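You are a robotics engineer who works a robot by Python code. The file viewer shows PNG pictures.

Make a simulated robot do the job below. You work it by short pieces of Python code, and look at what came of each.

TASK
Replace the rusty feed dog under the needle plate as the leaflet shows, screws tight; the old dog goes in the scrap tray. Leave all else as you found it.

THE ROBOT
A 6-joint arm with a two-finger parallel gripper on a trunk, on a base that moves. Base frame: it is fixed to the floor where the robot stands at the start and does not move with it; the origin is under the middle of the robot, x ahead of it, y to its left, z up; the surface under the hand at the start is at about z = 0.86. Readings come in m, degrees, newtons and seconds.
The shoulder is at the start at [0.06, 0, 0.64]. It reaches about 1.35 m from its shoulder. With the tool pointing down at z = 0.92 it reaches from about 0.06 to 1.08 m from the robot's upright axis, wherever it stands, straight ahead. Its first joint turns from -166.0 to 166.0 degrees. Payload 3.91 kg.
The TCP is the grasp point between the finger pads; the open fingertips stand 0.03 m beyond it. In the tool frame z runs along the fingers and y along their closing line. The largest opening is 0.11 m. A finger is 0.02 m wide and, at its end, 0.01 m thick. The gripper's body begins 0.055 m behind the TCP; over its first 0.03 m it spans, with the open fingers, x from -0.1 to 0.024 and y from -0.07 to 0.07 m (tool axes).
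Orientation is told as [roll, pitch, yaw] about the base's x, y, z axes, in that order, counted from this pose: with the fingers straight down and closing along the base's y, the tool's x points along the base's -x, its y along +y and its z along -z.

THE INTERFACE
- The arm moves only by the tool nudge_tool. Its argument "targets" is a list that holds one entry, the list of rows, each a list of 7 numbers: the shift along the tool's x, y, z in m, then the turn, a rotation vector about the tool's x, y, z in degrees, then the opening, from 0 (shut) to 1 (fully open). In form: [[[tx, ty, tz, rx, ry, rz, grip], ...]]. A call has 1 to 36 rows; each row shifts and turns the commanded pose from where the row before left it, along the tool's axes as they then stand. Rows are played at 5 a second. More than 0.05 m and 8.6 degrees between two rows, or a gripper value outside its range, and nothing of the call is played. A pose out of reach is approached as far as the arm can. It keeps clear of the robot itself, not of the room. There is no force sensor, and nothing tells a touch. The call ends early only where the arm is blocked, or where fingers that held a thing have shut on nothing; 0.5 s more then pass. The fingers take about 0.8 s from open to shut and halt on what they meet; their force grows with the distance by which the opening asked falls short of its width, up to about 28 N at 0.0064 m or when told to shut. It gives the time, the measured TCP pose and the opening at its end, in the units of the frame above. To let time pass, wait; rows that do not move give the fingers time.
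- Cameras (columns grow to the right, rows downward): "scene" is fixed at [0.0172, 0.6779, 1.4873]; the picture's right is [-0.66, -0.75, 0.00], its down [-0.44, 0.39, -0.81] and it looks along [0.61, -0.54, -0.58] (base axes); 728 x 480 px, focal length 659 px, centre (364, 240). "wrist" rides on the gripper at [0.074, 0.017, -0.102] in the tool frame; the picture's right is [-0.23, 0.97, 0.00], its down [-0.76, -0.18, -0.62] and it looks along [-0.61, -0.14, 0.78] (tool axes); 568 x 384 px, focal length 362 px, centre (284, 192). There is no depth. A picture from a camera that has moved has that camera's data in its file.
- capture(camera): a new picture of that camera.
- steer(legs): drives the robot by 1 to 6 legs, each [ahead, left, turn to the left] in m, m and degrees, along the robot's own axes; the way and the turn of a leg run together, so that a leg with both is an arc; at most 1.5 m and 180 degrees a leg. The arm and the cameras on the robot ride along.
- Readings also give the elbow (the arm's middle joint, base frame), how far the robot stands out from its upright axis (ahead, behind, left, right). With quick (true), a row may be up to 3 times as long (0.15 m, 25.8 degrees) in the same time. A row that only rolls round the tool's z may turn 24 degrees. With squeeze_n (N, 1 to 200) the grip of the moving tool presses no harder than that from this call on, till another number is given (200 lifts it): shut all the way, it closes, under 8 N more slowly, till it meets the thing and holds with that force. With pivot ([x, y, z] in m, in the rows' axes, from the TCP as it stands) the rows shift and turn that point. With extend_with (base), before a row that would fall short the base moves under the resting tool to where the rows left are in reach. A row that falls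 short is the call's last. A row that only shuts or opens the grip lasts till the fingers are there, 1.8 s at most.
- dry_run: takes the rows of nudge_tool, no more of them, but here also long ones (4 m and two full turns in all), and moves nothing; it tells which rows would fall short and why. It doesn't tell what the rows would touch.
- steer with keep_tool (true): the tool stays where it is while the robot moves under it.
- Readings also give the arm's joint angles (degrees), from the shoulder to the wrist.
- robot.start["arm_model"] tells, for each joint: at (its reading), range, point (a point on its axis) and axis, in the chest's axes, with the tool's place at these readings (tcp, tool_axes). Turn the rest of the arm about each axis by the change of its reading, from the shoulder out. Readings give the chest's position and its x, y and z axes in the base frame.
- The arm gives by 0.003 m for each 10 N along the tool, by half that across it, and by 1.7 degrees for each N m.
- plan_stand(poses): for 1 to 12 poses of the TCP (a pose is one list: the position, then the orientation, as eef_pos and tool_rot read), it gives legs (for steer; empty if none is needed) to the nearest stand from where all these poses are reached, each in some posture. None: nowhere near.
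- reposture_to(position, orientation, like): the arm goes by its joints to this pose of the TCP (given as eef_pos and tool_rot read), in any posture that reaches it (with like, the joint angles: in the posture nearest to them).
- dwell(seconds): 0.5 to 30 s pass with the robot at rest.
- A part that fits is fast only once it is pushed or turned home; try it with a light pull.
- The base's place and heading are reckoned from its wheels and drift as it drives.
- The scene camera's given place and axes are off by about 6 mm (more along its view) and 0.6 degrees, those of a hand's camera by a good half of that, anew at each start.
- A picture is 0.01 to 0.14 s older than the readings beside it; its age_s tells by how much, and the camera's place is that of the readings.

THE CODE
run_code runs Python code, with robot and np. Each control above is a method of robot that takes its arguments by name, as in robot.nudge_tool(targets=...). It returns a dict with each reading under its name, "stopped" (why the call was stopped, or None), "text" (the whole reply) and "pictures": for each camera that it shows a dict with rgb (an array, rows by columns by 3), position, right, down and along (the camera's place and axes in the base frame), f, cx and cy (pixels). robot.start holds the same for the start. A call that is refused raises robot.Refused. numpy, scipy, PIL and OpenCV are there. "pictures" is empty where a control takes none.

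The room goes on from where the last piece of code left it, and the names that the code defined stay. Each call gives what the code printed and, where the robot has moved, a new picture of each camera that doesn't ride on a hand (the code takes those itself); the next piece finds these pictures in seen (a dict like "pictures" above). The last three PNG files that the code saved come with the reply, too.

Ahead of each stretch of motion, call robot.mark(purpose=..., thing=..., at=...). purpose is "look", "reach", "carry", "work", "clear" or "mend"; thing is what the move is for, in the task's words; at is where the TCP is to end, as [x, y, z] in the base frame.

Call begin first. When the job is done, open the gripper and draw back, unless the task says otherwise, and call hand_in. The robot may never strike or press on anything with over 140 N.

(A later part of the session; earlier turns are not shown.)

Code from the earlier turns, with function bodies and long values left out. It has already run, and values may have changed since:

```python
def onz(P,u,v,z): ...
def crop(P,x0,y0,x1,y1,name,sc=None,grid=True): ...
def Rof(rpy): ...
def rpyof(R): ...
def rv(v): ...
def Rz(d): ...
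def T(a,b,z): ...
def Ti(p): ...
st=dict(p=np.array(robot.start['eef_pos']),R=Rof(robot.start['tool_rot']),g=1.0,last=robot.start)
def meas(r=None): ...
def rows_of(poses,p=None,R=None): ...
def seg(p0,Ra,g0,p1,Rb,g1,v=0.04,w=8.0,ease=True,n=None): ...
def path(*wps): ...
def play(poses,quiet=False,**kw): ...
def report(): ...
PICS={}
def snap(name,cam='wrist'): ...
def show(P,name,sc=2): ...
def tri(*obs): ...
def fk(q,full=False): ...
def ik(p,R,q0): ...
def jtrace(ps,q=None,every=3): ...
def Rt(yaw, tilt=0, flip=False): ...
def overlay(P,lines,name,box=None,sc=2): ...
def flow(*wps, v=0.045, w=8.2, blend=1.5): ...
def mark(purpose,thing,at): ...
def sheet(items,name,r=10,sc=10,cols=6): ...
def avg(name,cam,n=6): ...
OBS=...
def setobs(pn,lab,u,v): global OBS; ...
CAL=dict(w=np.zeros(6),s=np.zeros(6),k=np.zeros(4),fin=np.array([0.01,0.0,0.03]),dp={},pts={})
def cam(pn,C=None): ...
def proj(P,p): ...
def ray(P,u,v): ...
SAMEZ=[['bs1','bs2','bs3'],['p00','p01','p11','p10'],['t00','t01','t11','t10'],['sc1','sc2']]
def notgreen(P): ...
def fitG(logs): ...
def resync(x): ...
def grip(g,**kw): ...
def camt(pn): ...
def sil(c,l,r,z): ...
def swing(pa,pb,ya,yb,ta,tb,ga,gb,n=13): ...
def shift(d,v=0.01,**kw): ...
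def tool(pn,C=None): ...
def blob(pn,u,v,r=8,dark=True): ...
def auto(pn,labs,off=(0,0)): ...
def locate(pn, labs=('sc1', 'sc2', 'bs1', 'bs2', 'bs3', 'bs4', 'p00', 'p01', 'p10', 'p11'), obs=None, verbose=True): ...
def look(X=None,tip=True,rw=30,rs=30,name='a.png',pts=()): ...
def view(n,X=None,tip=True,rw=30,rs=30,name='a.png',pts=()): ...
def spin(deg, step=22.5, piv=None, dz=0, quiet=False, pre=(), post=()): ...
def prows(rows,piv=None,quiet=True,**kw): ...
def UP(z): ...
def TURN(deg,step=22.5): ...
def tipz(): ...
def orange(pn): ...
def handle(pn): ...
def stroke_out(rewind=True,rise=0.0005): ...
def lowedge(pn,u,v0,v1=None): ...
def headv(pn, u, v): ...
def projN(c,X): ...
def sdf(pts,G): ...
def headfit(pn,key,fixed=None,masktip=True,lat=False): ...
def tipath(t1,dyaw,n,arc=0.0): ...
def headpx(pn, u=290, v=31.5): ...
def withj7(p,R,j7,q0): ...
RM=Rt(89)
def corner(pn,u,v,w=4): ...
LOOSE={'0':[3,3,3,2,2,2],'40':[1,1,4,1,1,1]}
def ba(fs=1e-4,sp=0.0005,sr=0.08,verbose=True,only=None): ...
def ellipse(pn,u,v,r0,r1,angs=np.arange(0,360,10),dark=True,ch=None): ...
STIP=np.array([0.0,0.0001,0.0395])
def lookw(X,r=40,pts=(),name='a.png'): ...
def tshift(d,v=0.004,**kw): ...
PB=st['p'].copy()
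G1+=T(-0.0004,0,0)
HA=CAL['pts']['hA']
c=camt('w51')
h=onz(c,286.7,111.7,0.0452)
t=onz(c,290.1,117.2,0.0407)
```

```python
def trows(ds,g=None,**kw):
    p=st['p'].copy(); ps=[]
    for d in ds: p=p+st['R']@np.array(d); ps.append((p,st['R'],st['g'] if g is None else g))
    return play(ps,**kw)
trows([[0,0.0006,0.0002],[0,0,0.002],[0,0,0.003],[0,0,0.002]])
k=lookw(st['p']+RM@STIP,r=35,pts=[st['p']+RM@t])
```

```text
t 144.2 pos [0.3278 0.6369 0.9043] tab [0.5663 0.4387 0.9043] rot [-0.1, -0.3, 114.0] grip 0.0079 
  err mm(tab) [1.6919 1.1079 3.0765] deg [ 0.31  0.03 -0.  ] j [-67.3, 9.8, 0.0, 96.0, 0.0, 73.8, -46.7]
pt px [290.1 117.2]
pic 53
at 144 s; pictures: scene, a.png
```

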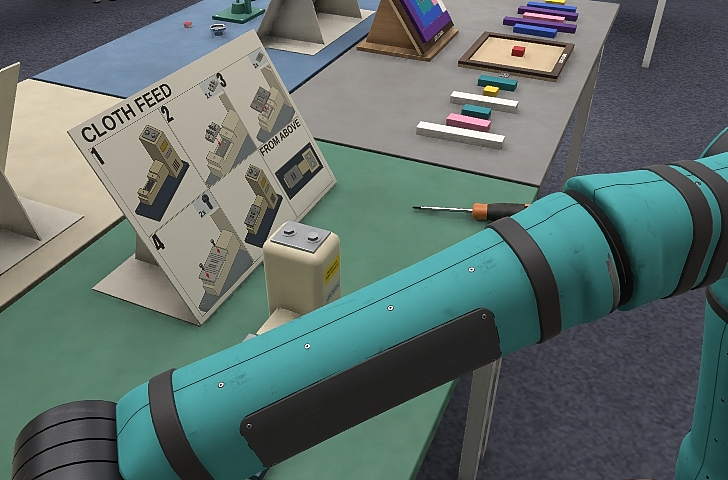

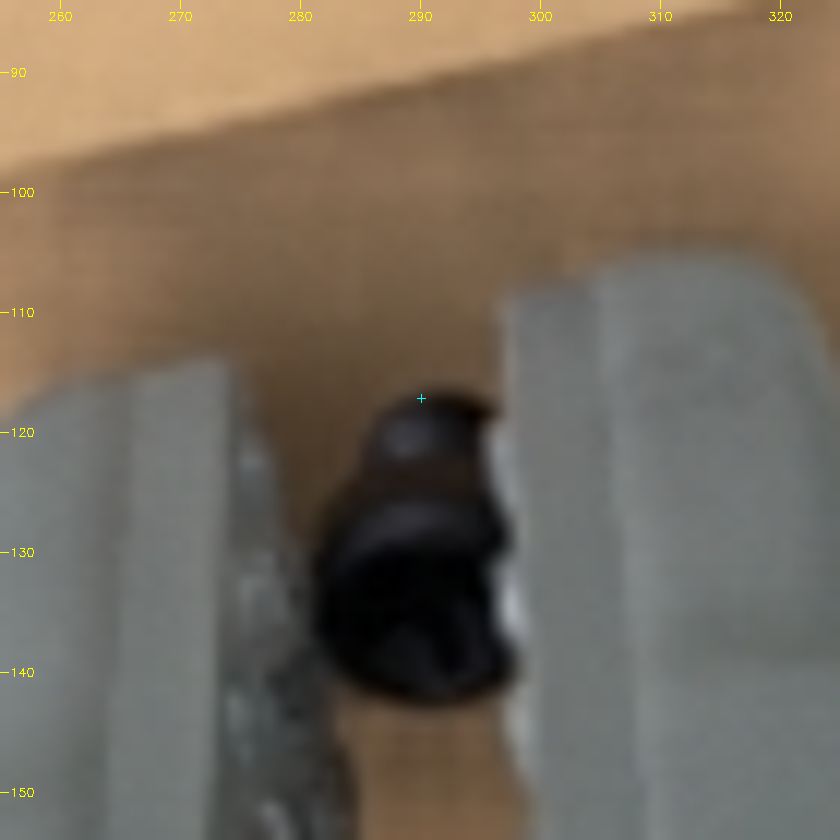

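```python
PA=st['p'].copy()
mark('clear','inner screw',PA+[0,0,0.03])
grip(0.17)
k=lookw(st['p']+RM@STIP,r=100,name='b.png')
PC=np.mean([CAL['pts'][l] for l in('p00','p01','p10','p11')],0); print(Ti(PC))
GP=PC.copy(); GP[2]=0.961; GP+=T(-0.0004,0,0)
mark('reach','needle plate',GP)
play(flow(dict(p=PA+[0,0,0.035],v=0.03),dict(p=T(0.595,0.30,0.995),g=0.5),dict(p=GP+[0,0.0,0.032],g=0.64),dict(p=GP+[0,0,0.018],v=0.015)))
k=lookw(PC,r=110,pts=[PC]+[CAL['pts'][l] for l in('p00','p01','p10','p11','q1','q2')])
```

```text
t 144.8 pos [0.3276 0.6353 0.9026] tab [0.5654 0.4373 0.9026] rot [0.1, -0.3, 114.0] grip 0.0191 
  err mm(tab) [ 0.8345 -0.2577  1.3765] deg [0.23 0.21 0.  ] j [-67.3, 9.9, 0.0, 96.0, 0.1, 73.8, -46.8]
pic 54
[0.62   0.1752 0.939 ]
t 147.5 pos [0.4891 0.4215 0.9805] tab [0.6214 0.1753 0.9805] rot [0.0, 0.1, 114.2] grip 0.0711 
  err mm(tab) [1.85   0.0768 1.5   ] deg [-0.09 -0.04  0.2 ] j [-44.6, 0.4, 0.0, 98.9, -0.1, 80.5, -69.5]
pt px [289.34 119.18]
pt px [335.47  -7.41]
pt px [360.92 185.72]
pt px [193.45  29.91]
pt px [258.12 204.61]
pt px [266.66 144.32]
pt px [321.77 132.88]
pic 55
at 148 s; pictures: scene, b.png, a.png
```

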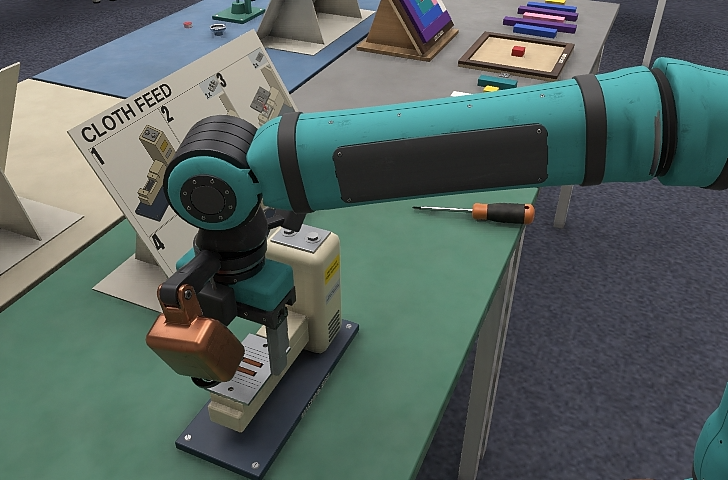

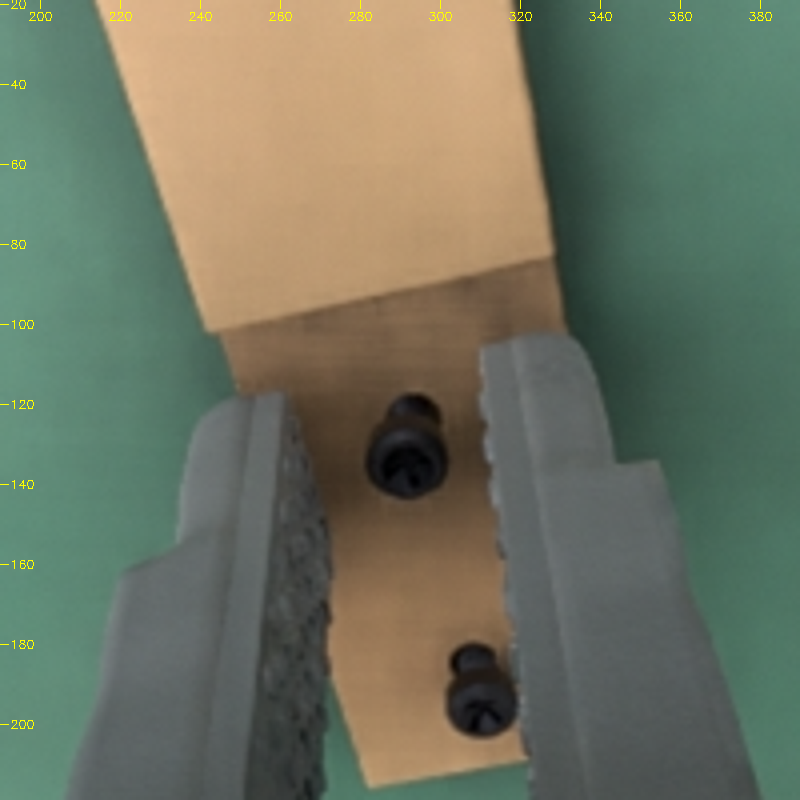

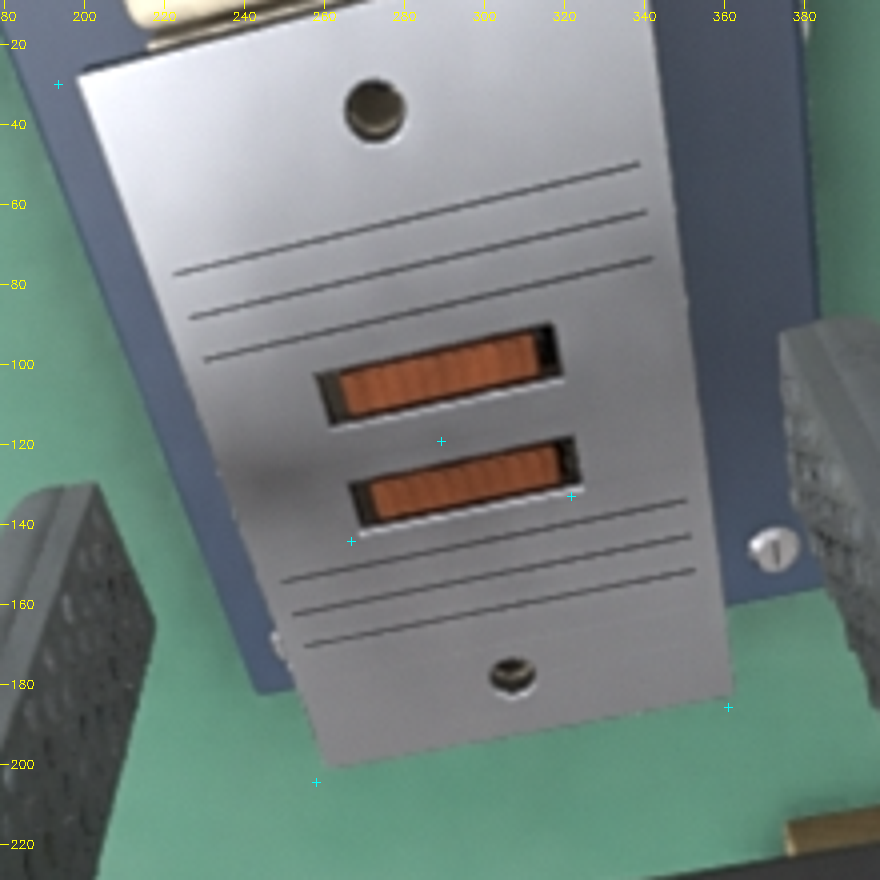

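```python
tshift([0.0006,0.0012,0.018],v=0.01)
k=lookw(PC,r=110,pts=[st['p']+RM@[0,0,0.022]],name='b.png')
grip(0,squeeze_n=18)
k=lookw(PC,r=110,pts=[st['p']+RM@[0,0,0.022]])
```

```text
t 148.5 pos [0.4881 0.4204 0.9632] tab [0.62   0.1747 0.9632] rot [0.0, 0.1, 114.2] grip 0.0711 
  err mm(tab) [1.6891 0.0814 2.2   ] deg [-0.09 -0.04  0.2 ] j [-44.6, 0.5, 0.0, 100.9, -0.1, 78.6, -69.5]
pt px [290.8  139.24]
pic 56
t 149.5 pos [0.4876 0.4202 0.9628] tab [0.6195 0.1748 0.9628] rot [0.1, 0.1, 114.2] grip 0.0559 
  err mm(tab) [1.1514 0.1115 1.8   ] deg [-0.13  0.05  0.2 ] j [-44.6, 0.5, 0.0, 100.9, -0.1, 78.6, -69.5]
pt px [290.8  139.24]
pic 57
at 149 s; pictures: scene, b.png, a.png
```

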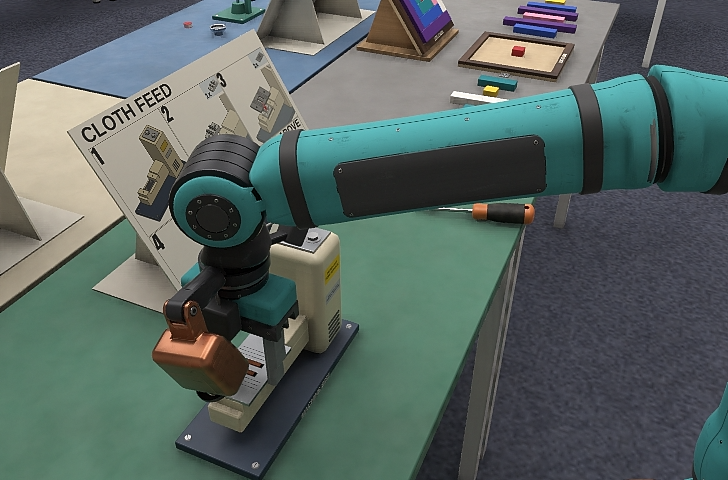

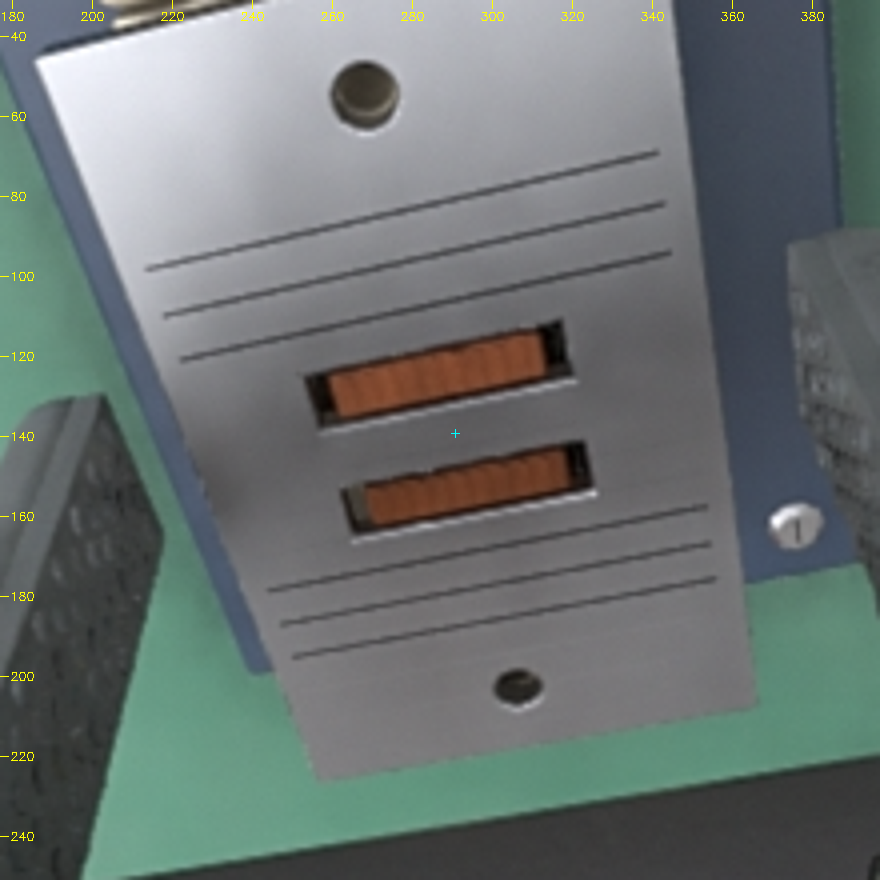

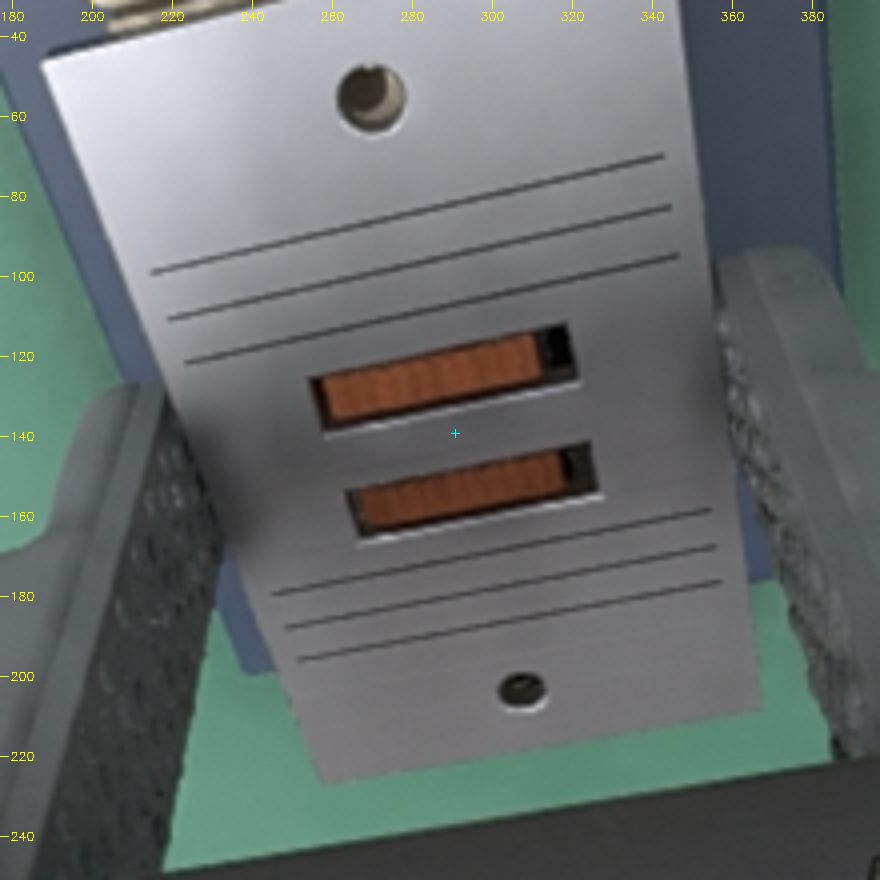

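```python
GPc=st['p'].copy()
for o in [((cam('w54'),328.5,83),(cam('w1'),369.8,46.6)),((cam('w54'),241.3,102.3),(cam('w1'),367.7,77))]:
    x,e=tri(*o); print(Ti(x),e)
print(Ti(onz(cam('w1'),284.7,80.7,0.8727)))
RP=T(0.5628,0.370,0.8975)
mark('carry','needle plate',RP)
play(flow(dict(p=st['p']+[0,0,0.006],v=0.004),dict(p=st['p']+[0,0,0.03],v=0.015)))
k=look(X=PC,tip=False,rw=110,rs=70,name='c.png')
play(flow(dict(p=T(0.58,0.32,0.985)),dict(p=RP+[0,0,0.04],v=0.04),dict(p=RP+[0,0,0.008],v=0.02),dict(p=RP,v=0.005)))
k=lookw(st['p']+RM@[0,0,0.022],r=130,name='b.png')
```

```text
[0.5454 0.4201 0.8746] [array([-0.4,  1.4]), array([-0.4, -0.3])]
[0.5823 0.4216 0.8697] [array([-1.2,  2. ]), array([-0.5, -0.6])]
[0.5807 0.3212 0.8727]
t 150.9 pos [0.4873 0.4195 0.9935] tab [0.6189 0.1743 0.9935] rot [0.1, 0.1, 114.2] grip 0.0559 
  err mm(tab) [ 0.5837 -0.3961  2.5   ] deg [-0.13  0.05  0.2 ] j [-44.7, 0.2, 0.0, 97.9, -0.1, 81.9, -69.4]
pic 58
t 152.9 pos [0.3551 0.5738 0.9015] tab [0.5643 0.37   0.9015] rot [0.1, 0.1, 114.2] grip 0.0559 
  err mm(tab) [ 1.5283 -0.0323  4.    ] deg [-0.13  0.05  0.2 ] j [-63.0, 5.8, 0.0, 101.2, -0.1, 73.0, -51.1]
pic 59
at 153 s; pictures: scene, c.png, b.png
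```

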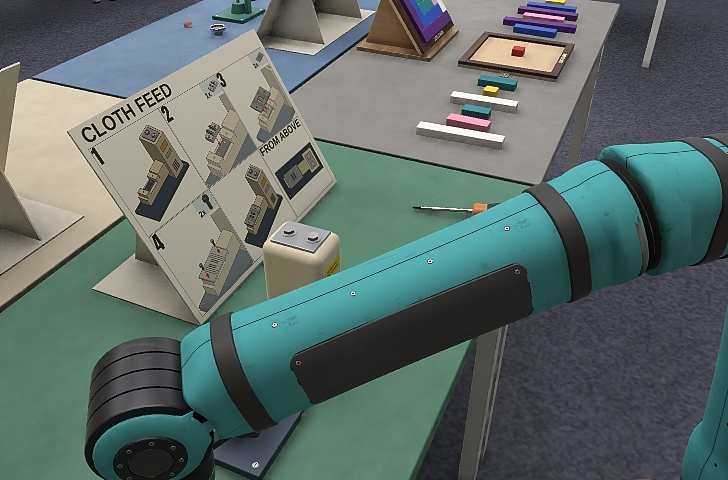

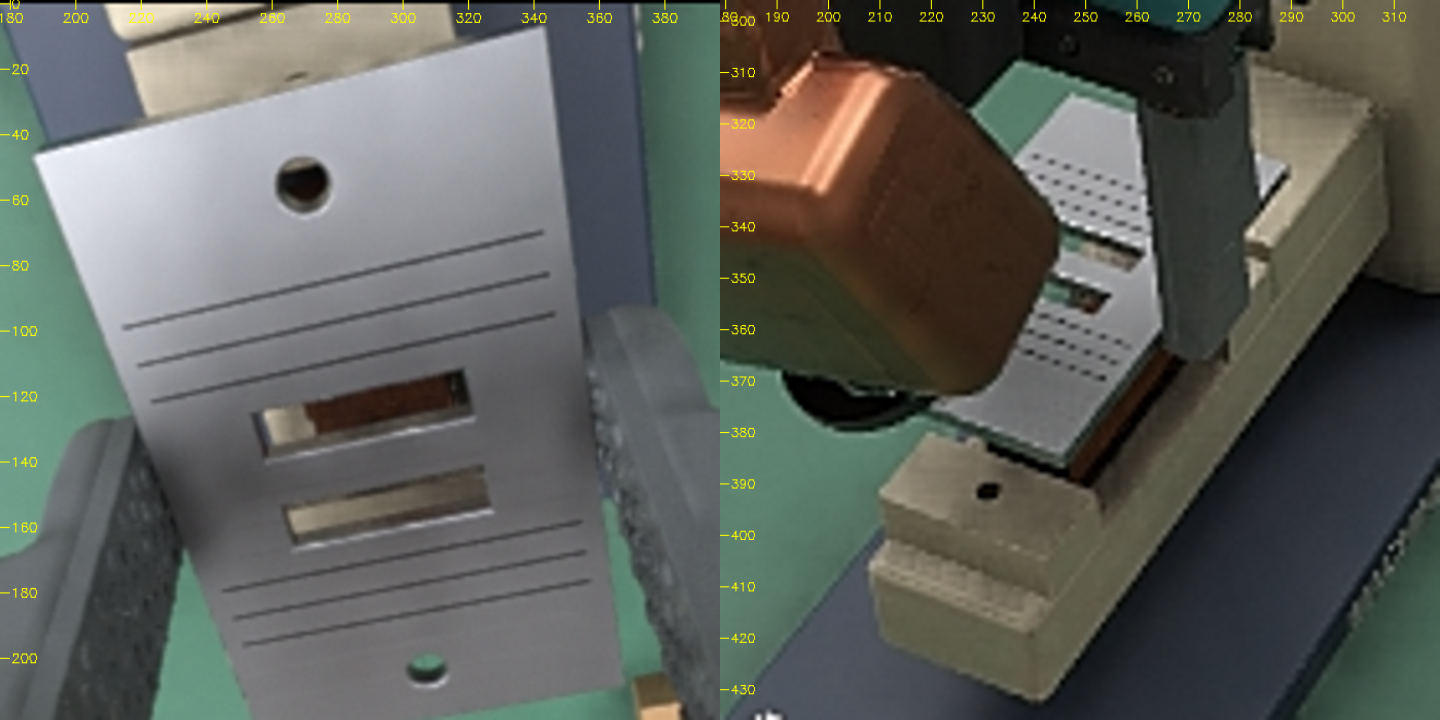

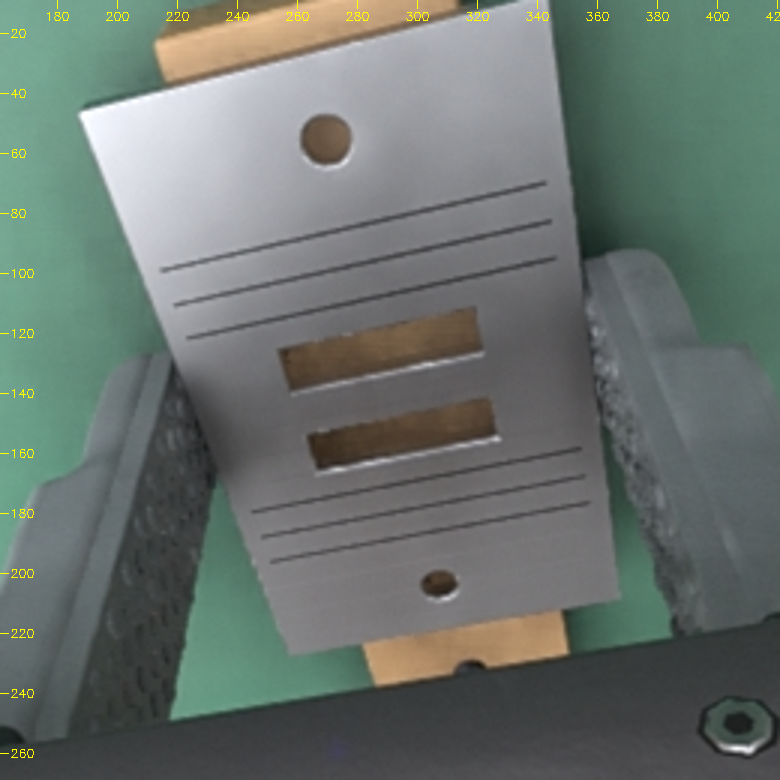

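```python
mark('clear','needle plate',RP+[0,0,0.03])
grip(0.62)
k=lookw(st['p']+RM@[0,0,0.022],r=130,name='c.png')
GD=T(0.6192,0.1752,0.957)
mark('reach','rusty feed dog',GD)
play(flow(dict(p=RP+[0,0,0.035],v=0.03),dict(p=T(0.585,0.30,0.992),g=0.45),dict(p=GD+[0,0.0,0.036],g=0.33),dict(p=GD+[0,0,0.026],v=0.015)))
k=look(X=PC,tip=False,rw=90,rs=50); show(PICS['w'+k],'b.png')
```

```text
t 153.5 pos [0.3551 0.5752 0.8993] tab [0.5649 0.3712 0.8993] rot [-0.3, 0.0, 114.1] grip 0.0679 
  err mm(tab) [2.1199 1.2365 1.8   ] deg [ 0.12 -0.27  0.1 ] j [-63.0, 5.7, 0.0, 101.6, -0.2, 72.3, -51.0]
pic 60
t 155.8 pos [0.4882 0.4214 0.9861] tab [0.6206 0.1756 0.9861] rot [-0.2, 0.0, 114.2] grip 0.038 
  err mm(tab) [1.3508 0.3959 3.1   ] deg [ 0.08 -0.18  0.2 ] j [-44.7, 0.3, 0.0, 98.7, -0.1, 80.7, -69.5]
pic 61
at 156 s; pictures: scene, c.png, a.png, b.png
```

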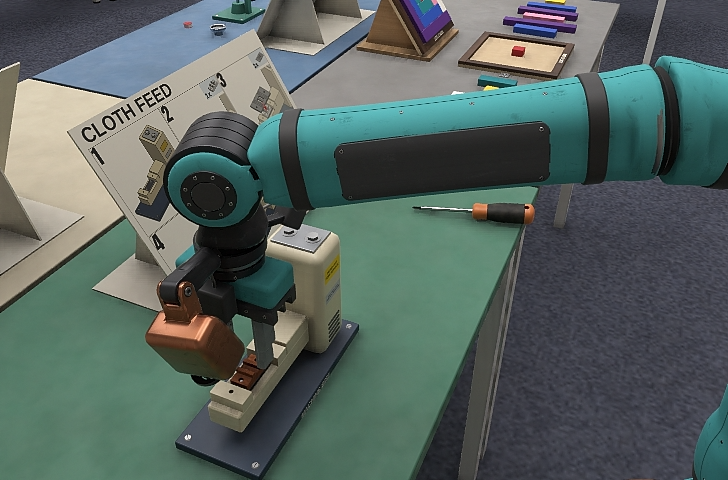

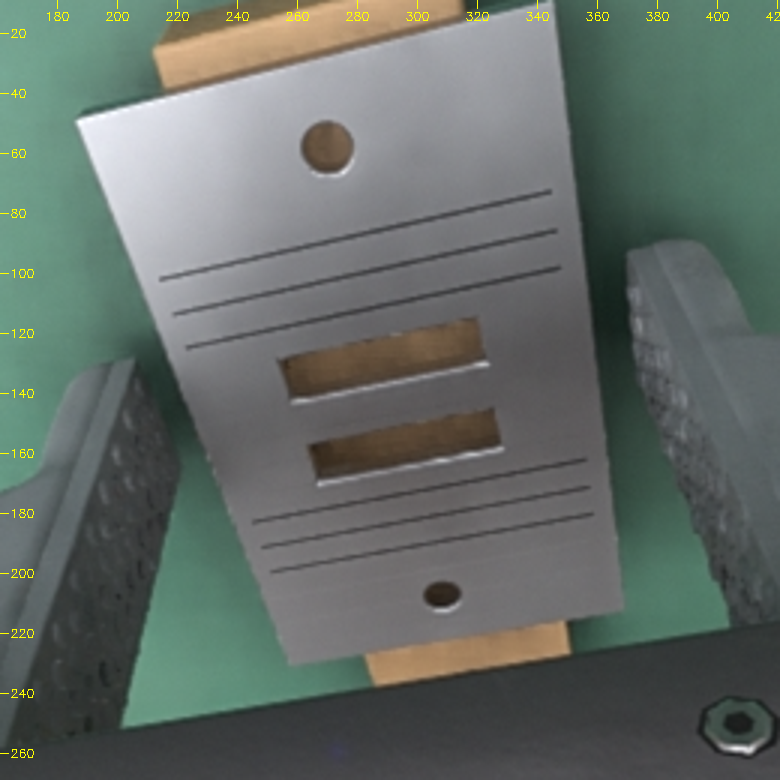

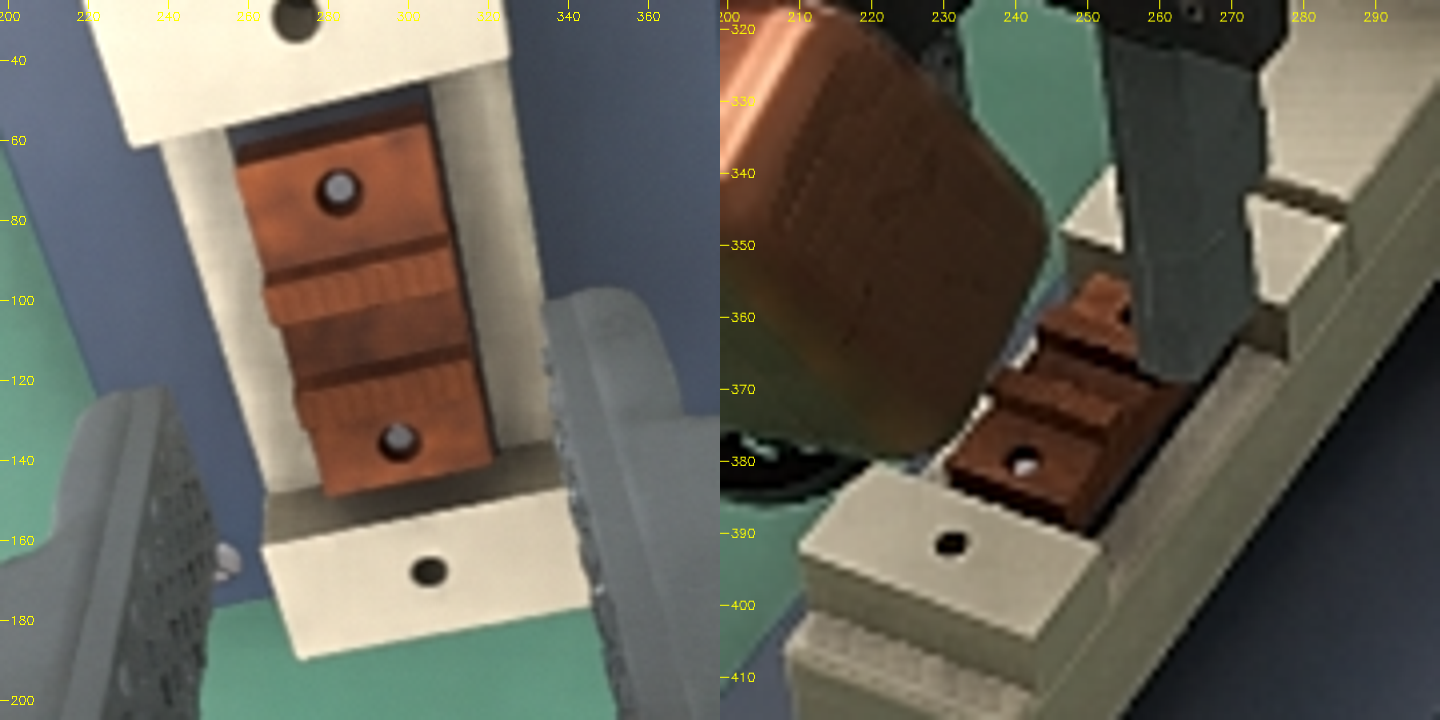

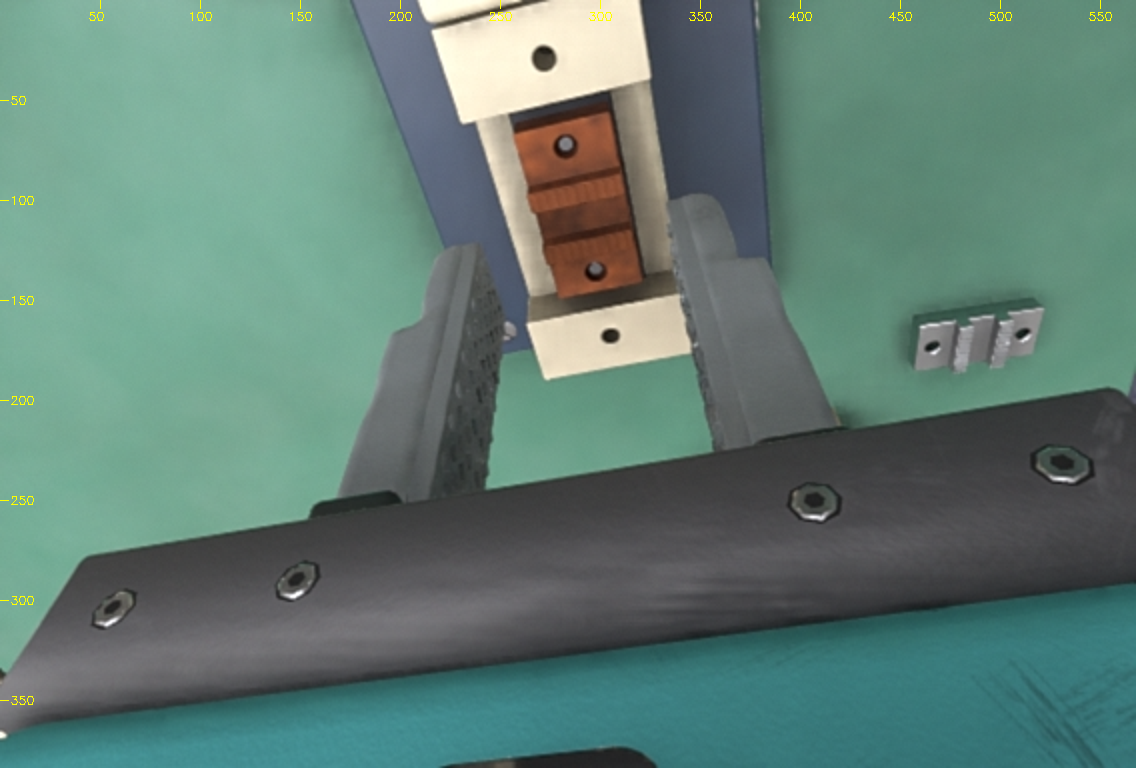

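```python
new=[('w61','m1',*ellipse('w61',272,29,4,9)[:2]),('w61','m2',*ellipse('w61',305.3,168,2.5,7)[:2]),('s61','m2',231.3,391.5),('s58','m2',231.3,391.5),
('w61','o1',*ellipse('w61',282.7,73,4.5,8,ch=0)[:2]),('w61','o2',*ellipse('w61',297.7,135.7,4,7,ch=0)[:2]),('s61','o2',241.2,380),
('w61','e1',*corner('w61',273,190)),('s61','e1',210,392.3),('w61','e2',*corner('w61',263.3,162)),('s61','e2',220.3,380.5),('w61','e3',*corner('w61',230.5,62)),('s61','e3',246,347.3),('w61','e4',*corner('w61',325.7,39.5)),('s61','e4',277.7,358.7),('w61','e5',*corner('w61',216,16)),
('w61','oc1',279.8,149),('s61','oc1',230.3,378.7),('w61','oc2',321.5,140.7),('s61','oc2',248,385.7),('w61','d1',*blob('w61',466.5,173.3,7)),('w61','d2',*blob('w61',511.5,167,7)),('w61','lfl',265,148)]
sheet(new,'a.png',cols=8,r=9,sc=10)
for o in new:
    if o[1][0]=='d': o=(o[0],o[1],o[2]+0.5,o[3]+1.0)
    if o[0]!='s58': setobs(*o)
SAMEZ+=[['m1','m2','e1','e2','e3','e4','e5'],['o1','o2','oc1','oc2']]
for k in ('43','44','61'): LOOSE[k]=[2,2,3,1,1,1]
ba(only=['m2','e1','e2','e3','e4','o2','oc1','oc2','d1','d2'])
c=cam('s61'); e4=CAL['pts']['e4']
for dz in (0.008,0.01,0.012): print(dz,proj(c,e4-[0,0,dz]),proj(cam('w61'),CAL['pts']['e2']-[0,0,dz]))
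```

```text
cost 60.36564521717175 n 204
w [ 0.0014 -0.0028 -0.0075 -0.0131 -0.0782  0.0364] +- [0.0004 0.0002 0.0008 0.0797 0.0692 0.067 ]
s [ 0.0037 -0.0062 -0.0018 -0.0826  0.6149 -0.015 ] +- [0.0011 0.0009 0.0014 0.0665 0.0678 0.0854]
k [-0. -0. -0.  0.] +- [0.0001 0.0001 0.0001 0.0001]
fin [0.0094 0.0009 0.0288] +- [0.0001 0.0001 0.0008]
11 [ 0.1 -0.1  0.3] [ 0.   -0.01  0.02]
39 [-0.  -0.6  0.1] [-0.01  0.04  0.04]
40 [ 0.6  0.2 -0.1] [0.   0.01 0.03]
43 [0.  0.3 0.4] [0. 0. 0.]
44 [0.6 0.3 0.6] [ 0. -0.  0.]
61 [1.4 0.8 1.1] [ 0.01 -0.   -0.  ]
m2 [0.6206 0.211  0.9344] [0.4 0.4 0.8]
e1 [0.6415 0.2211 0.9344] [0.5 0.4 0.8]
e2 [0.6414 0.2017 0.9343] [0.5 0.4 0.8]
e3 [0.6403 0.1478 0.9345] [0.5 0.4 0.8]
e4 [0.5986 0.1484 0.9344] [0.4 0.4 0.8]
o2 [0.6201 0.1913 0.9338] [0.4 0.4 0.9]
oc1 [0.631  0.1962 0.9341] [0.5 0.4 0.9]
oc2 [0.6091 0.1967 0.934 ] [0.4 0.4 0.8]
d1 [0.5087 0.2931 0.8682] [0.4 0.3 0.8]
d2 [0.476  0.2951 0.8682] [0.5 0.4 0.9]
[]
0.008 [278.1727 363.5876] [263.9165 153.7243]
0.01 [278.2938 364.8064] [264.0717 151.7516]
0.012 [278.4146 366.0214] [264.2245 149.8096]
at 156 s; pictures: a.png
```

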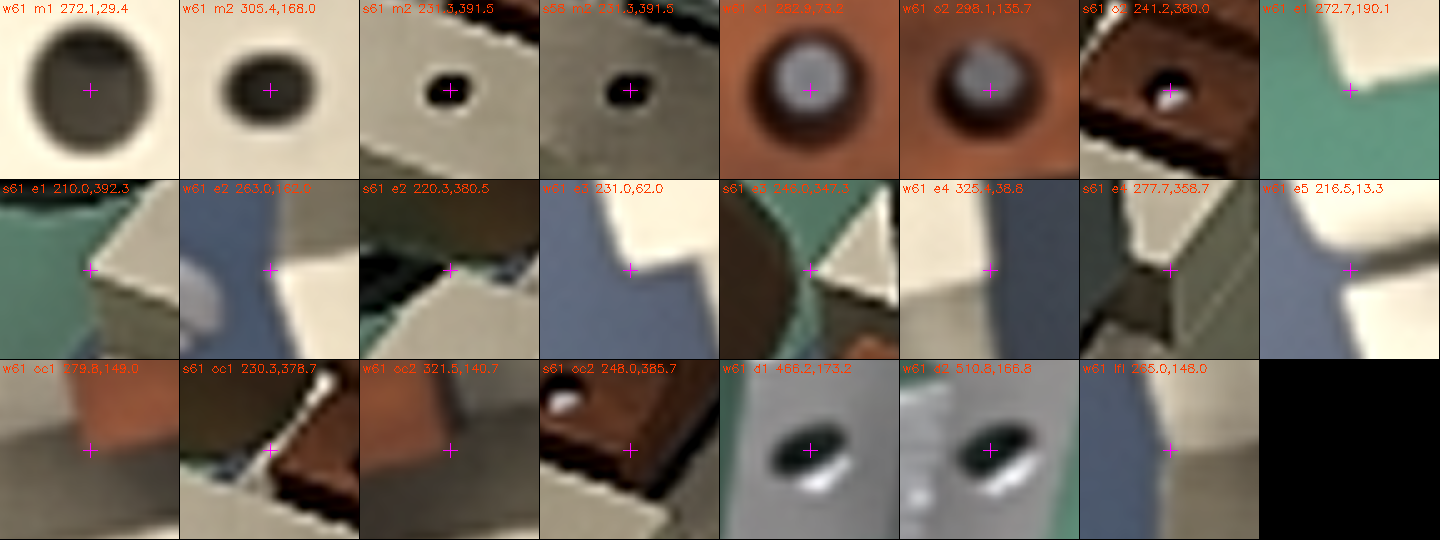

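```python
for l,z in(('m1',0.9344),('o1',0.9339)): CAL['pts'][l]=onz(cam('w61'),*[o[2:] for o in OBS if o[:2]==('w61',l)][0],z); print(l,Ti(CAL['pts'][l]))
DC=(CAL['pts']['o1']+CAL['pts']['o2'])/2
GD=DC-CAL['dp']['61'][:3]; GD[2]=0.9565
play(flow(dict(p=GD,v=0.012,g=0.29)))
k=lookw(DC,r=70,name='c.png',pts=[st['p']+RM@[0,0,0.0236]])
grip(0,squeeze_n=20)
k=lookw(DC,r=70,name='b.png',pts=[st['p']+RM@[0,0,0.0236]])
x,e=tri((cam('w14'),80,158),(cam('w1'),386,193)); print('tray',Ti(x),e)
for uv in((338,165),(443,163),(431,217),(333,218)): print(Ti(onz(cam('w1'),*uv,0.89)))
for uv in((32,90),(144,138),(109,223),(14,190)): print(Ti(onz(cam('w14'),*uv,0.89)))
mark('carry','rusty feed dog',T(0.735,0.47,0.90))
play(flow(dict(p=st['p']+[0,0,0.008],v=0.004),dict(p=st['p']+[0,0,0.035],v=0.015)))
k=look(X=PC,tip=False,rw=90,rs=50)
```

```text
m1 [0.6193 0.1392 0.9344]
o1 [0.6196 0.1584 0.9339]
t 157.2 pos [0.4873 0.4202 0.9574] tab [0.6192 0.1749 0.9574] rot [-0.1, 0.1, 114.2] grip 0.0307 
  err mm(tab) [0.7905 0.8097 0.9   ] deg [-0.05 -0.13  0.2 ] j [-44.7, 0.5, 0.0, 101.3, -0.2, 78.0, -69.5]
pt px [290.75 137.22]
pic 62
t 158.6 pos [0.4876 0.4205 0.9571] tab [0.6196 0.175  0.9571] rot [-0.2, 0.2, 114.3] grip 0.0218 
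  err mm(tab) [1.1892 0.9548 0.6   ] deg [-0.1  -0.26  0.3 ] j [-44.7, 0.4, 0.0, 101.4, -0.3, 77.9, -69.4]
pt px [290.75 137.22]
pic 63
tray [0.7571 0.4608 0.8769] [array([-3.3,  1.8]), array([-1.6, -2.1])]
[0.6969 0.3879 0.89  ]
[0.702  0.5312 0.89  ]
[0.8025 0.5343 0.89  ]
[0.7958 0.3837 0.89  ]
[0.804  0.3856 0.89  ]
[0.6962 0.3864 0.89  ]
[0.702  0.5292 0.89  ]
[0.8105 0.5282 0.89  ]
t 160.3 pos [0.4869 0.4189 0.9933] tab [0.6183 0.1739 0.9933] rot [0.0, 0.1, 114.2] grip 0.0218 
  err mm(tab) [-0.1214 -0.1995  1.8   ] deg [-0.09 -0.04  0.2 ] j [-44.6, 0.1, 0.0, 98.1, -0.2, 81.8, -69.6]
pic 64
at 160 s; pictures: scene, c.png, b.png, a.png
```

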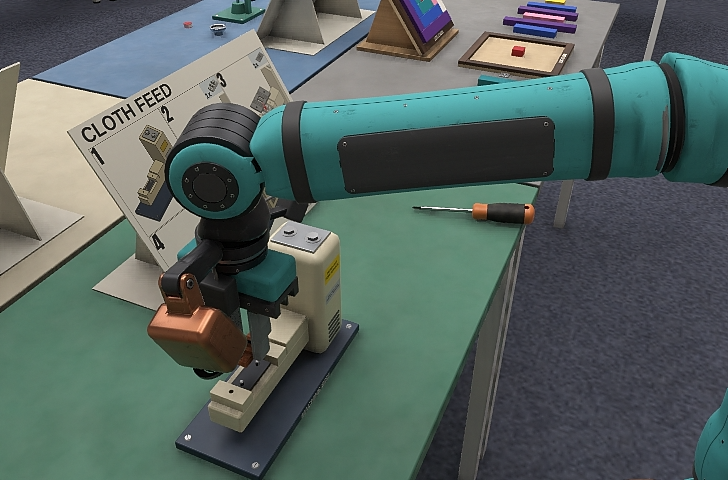

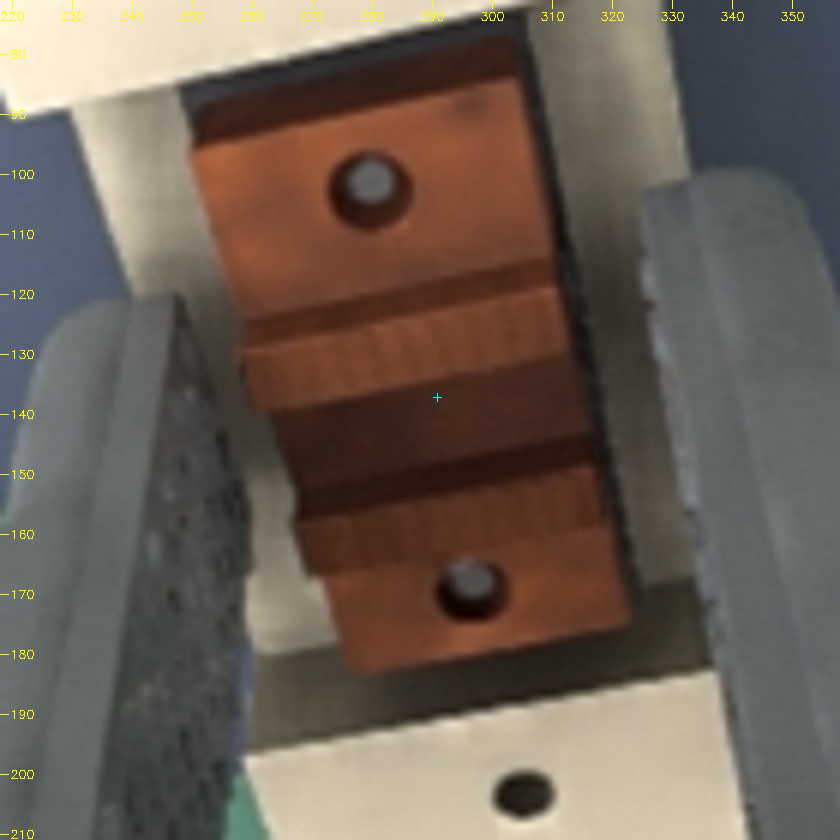

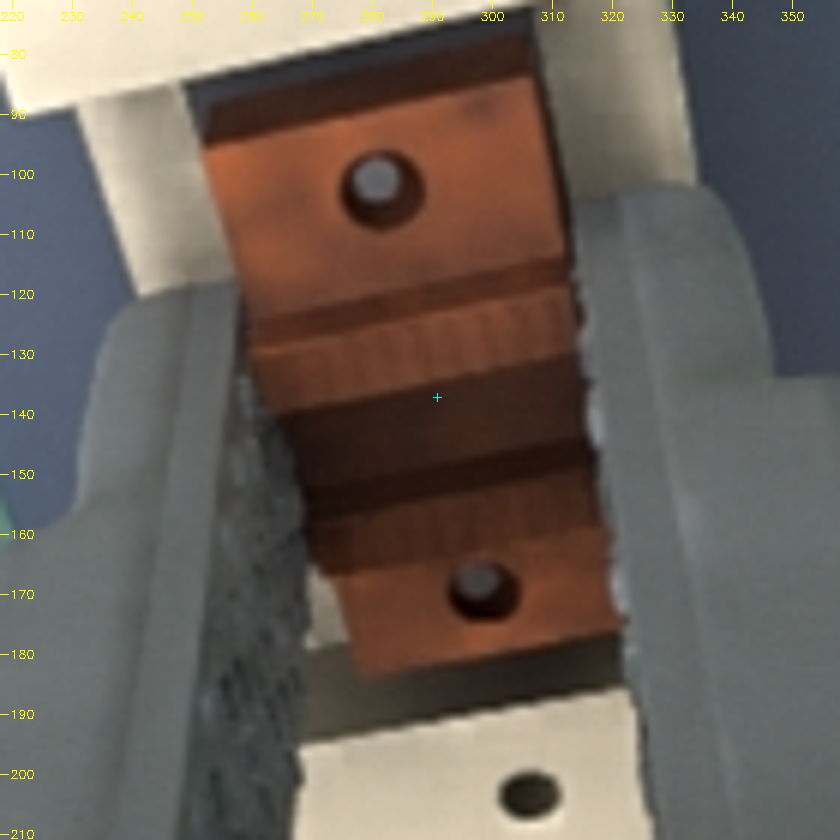

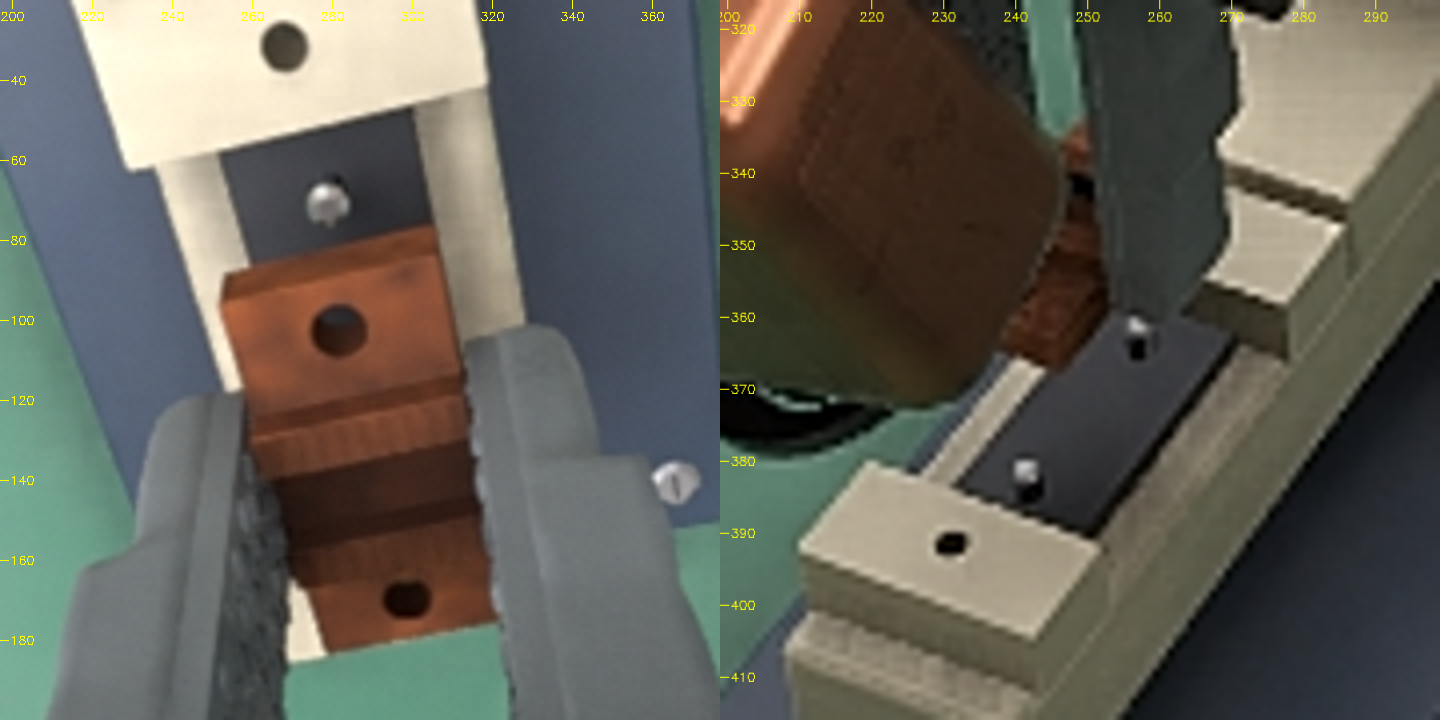

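```python
TR=T(0.750,0.455,0.896)
mark('carry','rusty feed dog',TR)
play(flow(dict(p=T(0.70,0.36,0.985),R=Rt(65)),dict(p=TR+[0,0,0.045],R=Rt(50)),dict(p=TR+[0,0,0.008],v=0.025),dict(p=TR,v=0.006)))
k=lookw(st['p']+st['R']@[0,0,0.03],r=130,name='c.png')
mark('clear','rusty feed dog',TR+[0,0,0.05])
grip(0.34)
k=lookw(st['p']+st['R']@[0,0,0.03],r=130,name='b.png')
ND=(CAL['pts']['d1']+CAL['pts']['d2'])/2; GN=ND+T(-0.0008,0,0); GN[2]=0.8682+0.0236-0.001; RN=Rt(-3.5)
mark('reach','new feed dog',GN)
play(flow(dict(p=TR+[0,0,0.055],v=0.03),dict(p=T(0.56,0.335,0.955),R=Rt(8)),dict(p=GN+[0,0,0.035],R=RN),dict(p=GN+[0,0,0.02],v=0.015)))
k=lookw(ND,r=60,pts=[CAL['pts']['d1'],CAL['pts']['d2']])
```

```text
t 162.9 pos [0.4874 0.7315 0.8987] tab [0.7509 0.457  0.8987] rot [-0.3, 0.0, 75.0] grip 0.0218 
  err mm(tab) [0.8797 1.98   2.7   ] deg [-0.08 -0.29  0.  ] j [-59.8, 25.1, 0.0, 74.8, -0.3, 79.7, -15.2]
pic 65
t 163.5 pos [0.4878 0.7317 0.899 ] tab [0.7513 0.457  0.899 ] rot [-0.3, 0.0, 75.0] grip 0.0375 
  err mm(tab) [1.3267 1.9922 3.    ] deg [-0.08 -0.29  0.  ] j [-59.8, 25.2, 0.0, 74.7, -0.2, 79.8, -15.2]
pic 66
t 166.3 pos [0.3208 0.4747 0.9123] tab [0.4914 0.2946 0.9123] rot [0.1, 0.0, 21.3] grip 0.0375 
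  err mm(tab) [-0.1592  0.561   1.5   ] deg [ 0.09  0.04 -0.2 ] j [-61.3, -4.2, 0.0, 111.2, 0.0, 72.8, 39.9]
pt px [297.96 147.41]
pt px [282.31  84.51]
pic 67
at 166 s; pictures: scene, c.png, b.png, a.png
```

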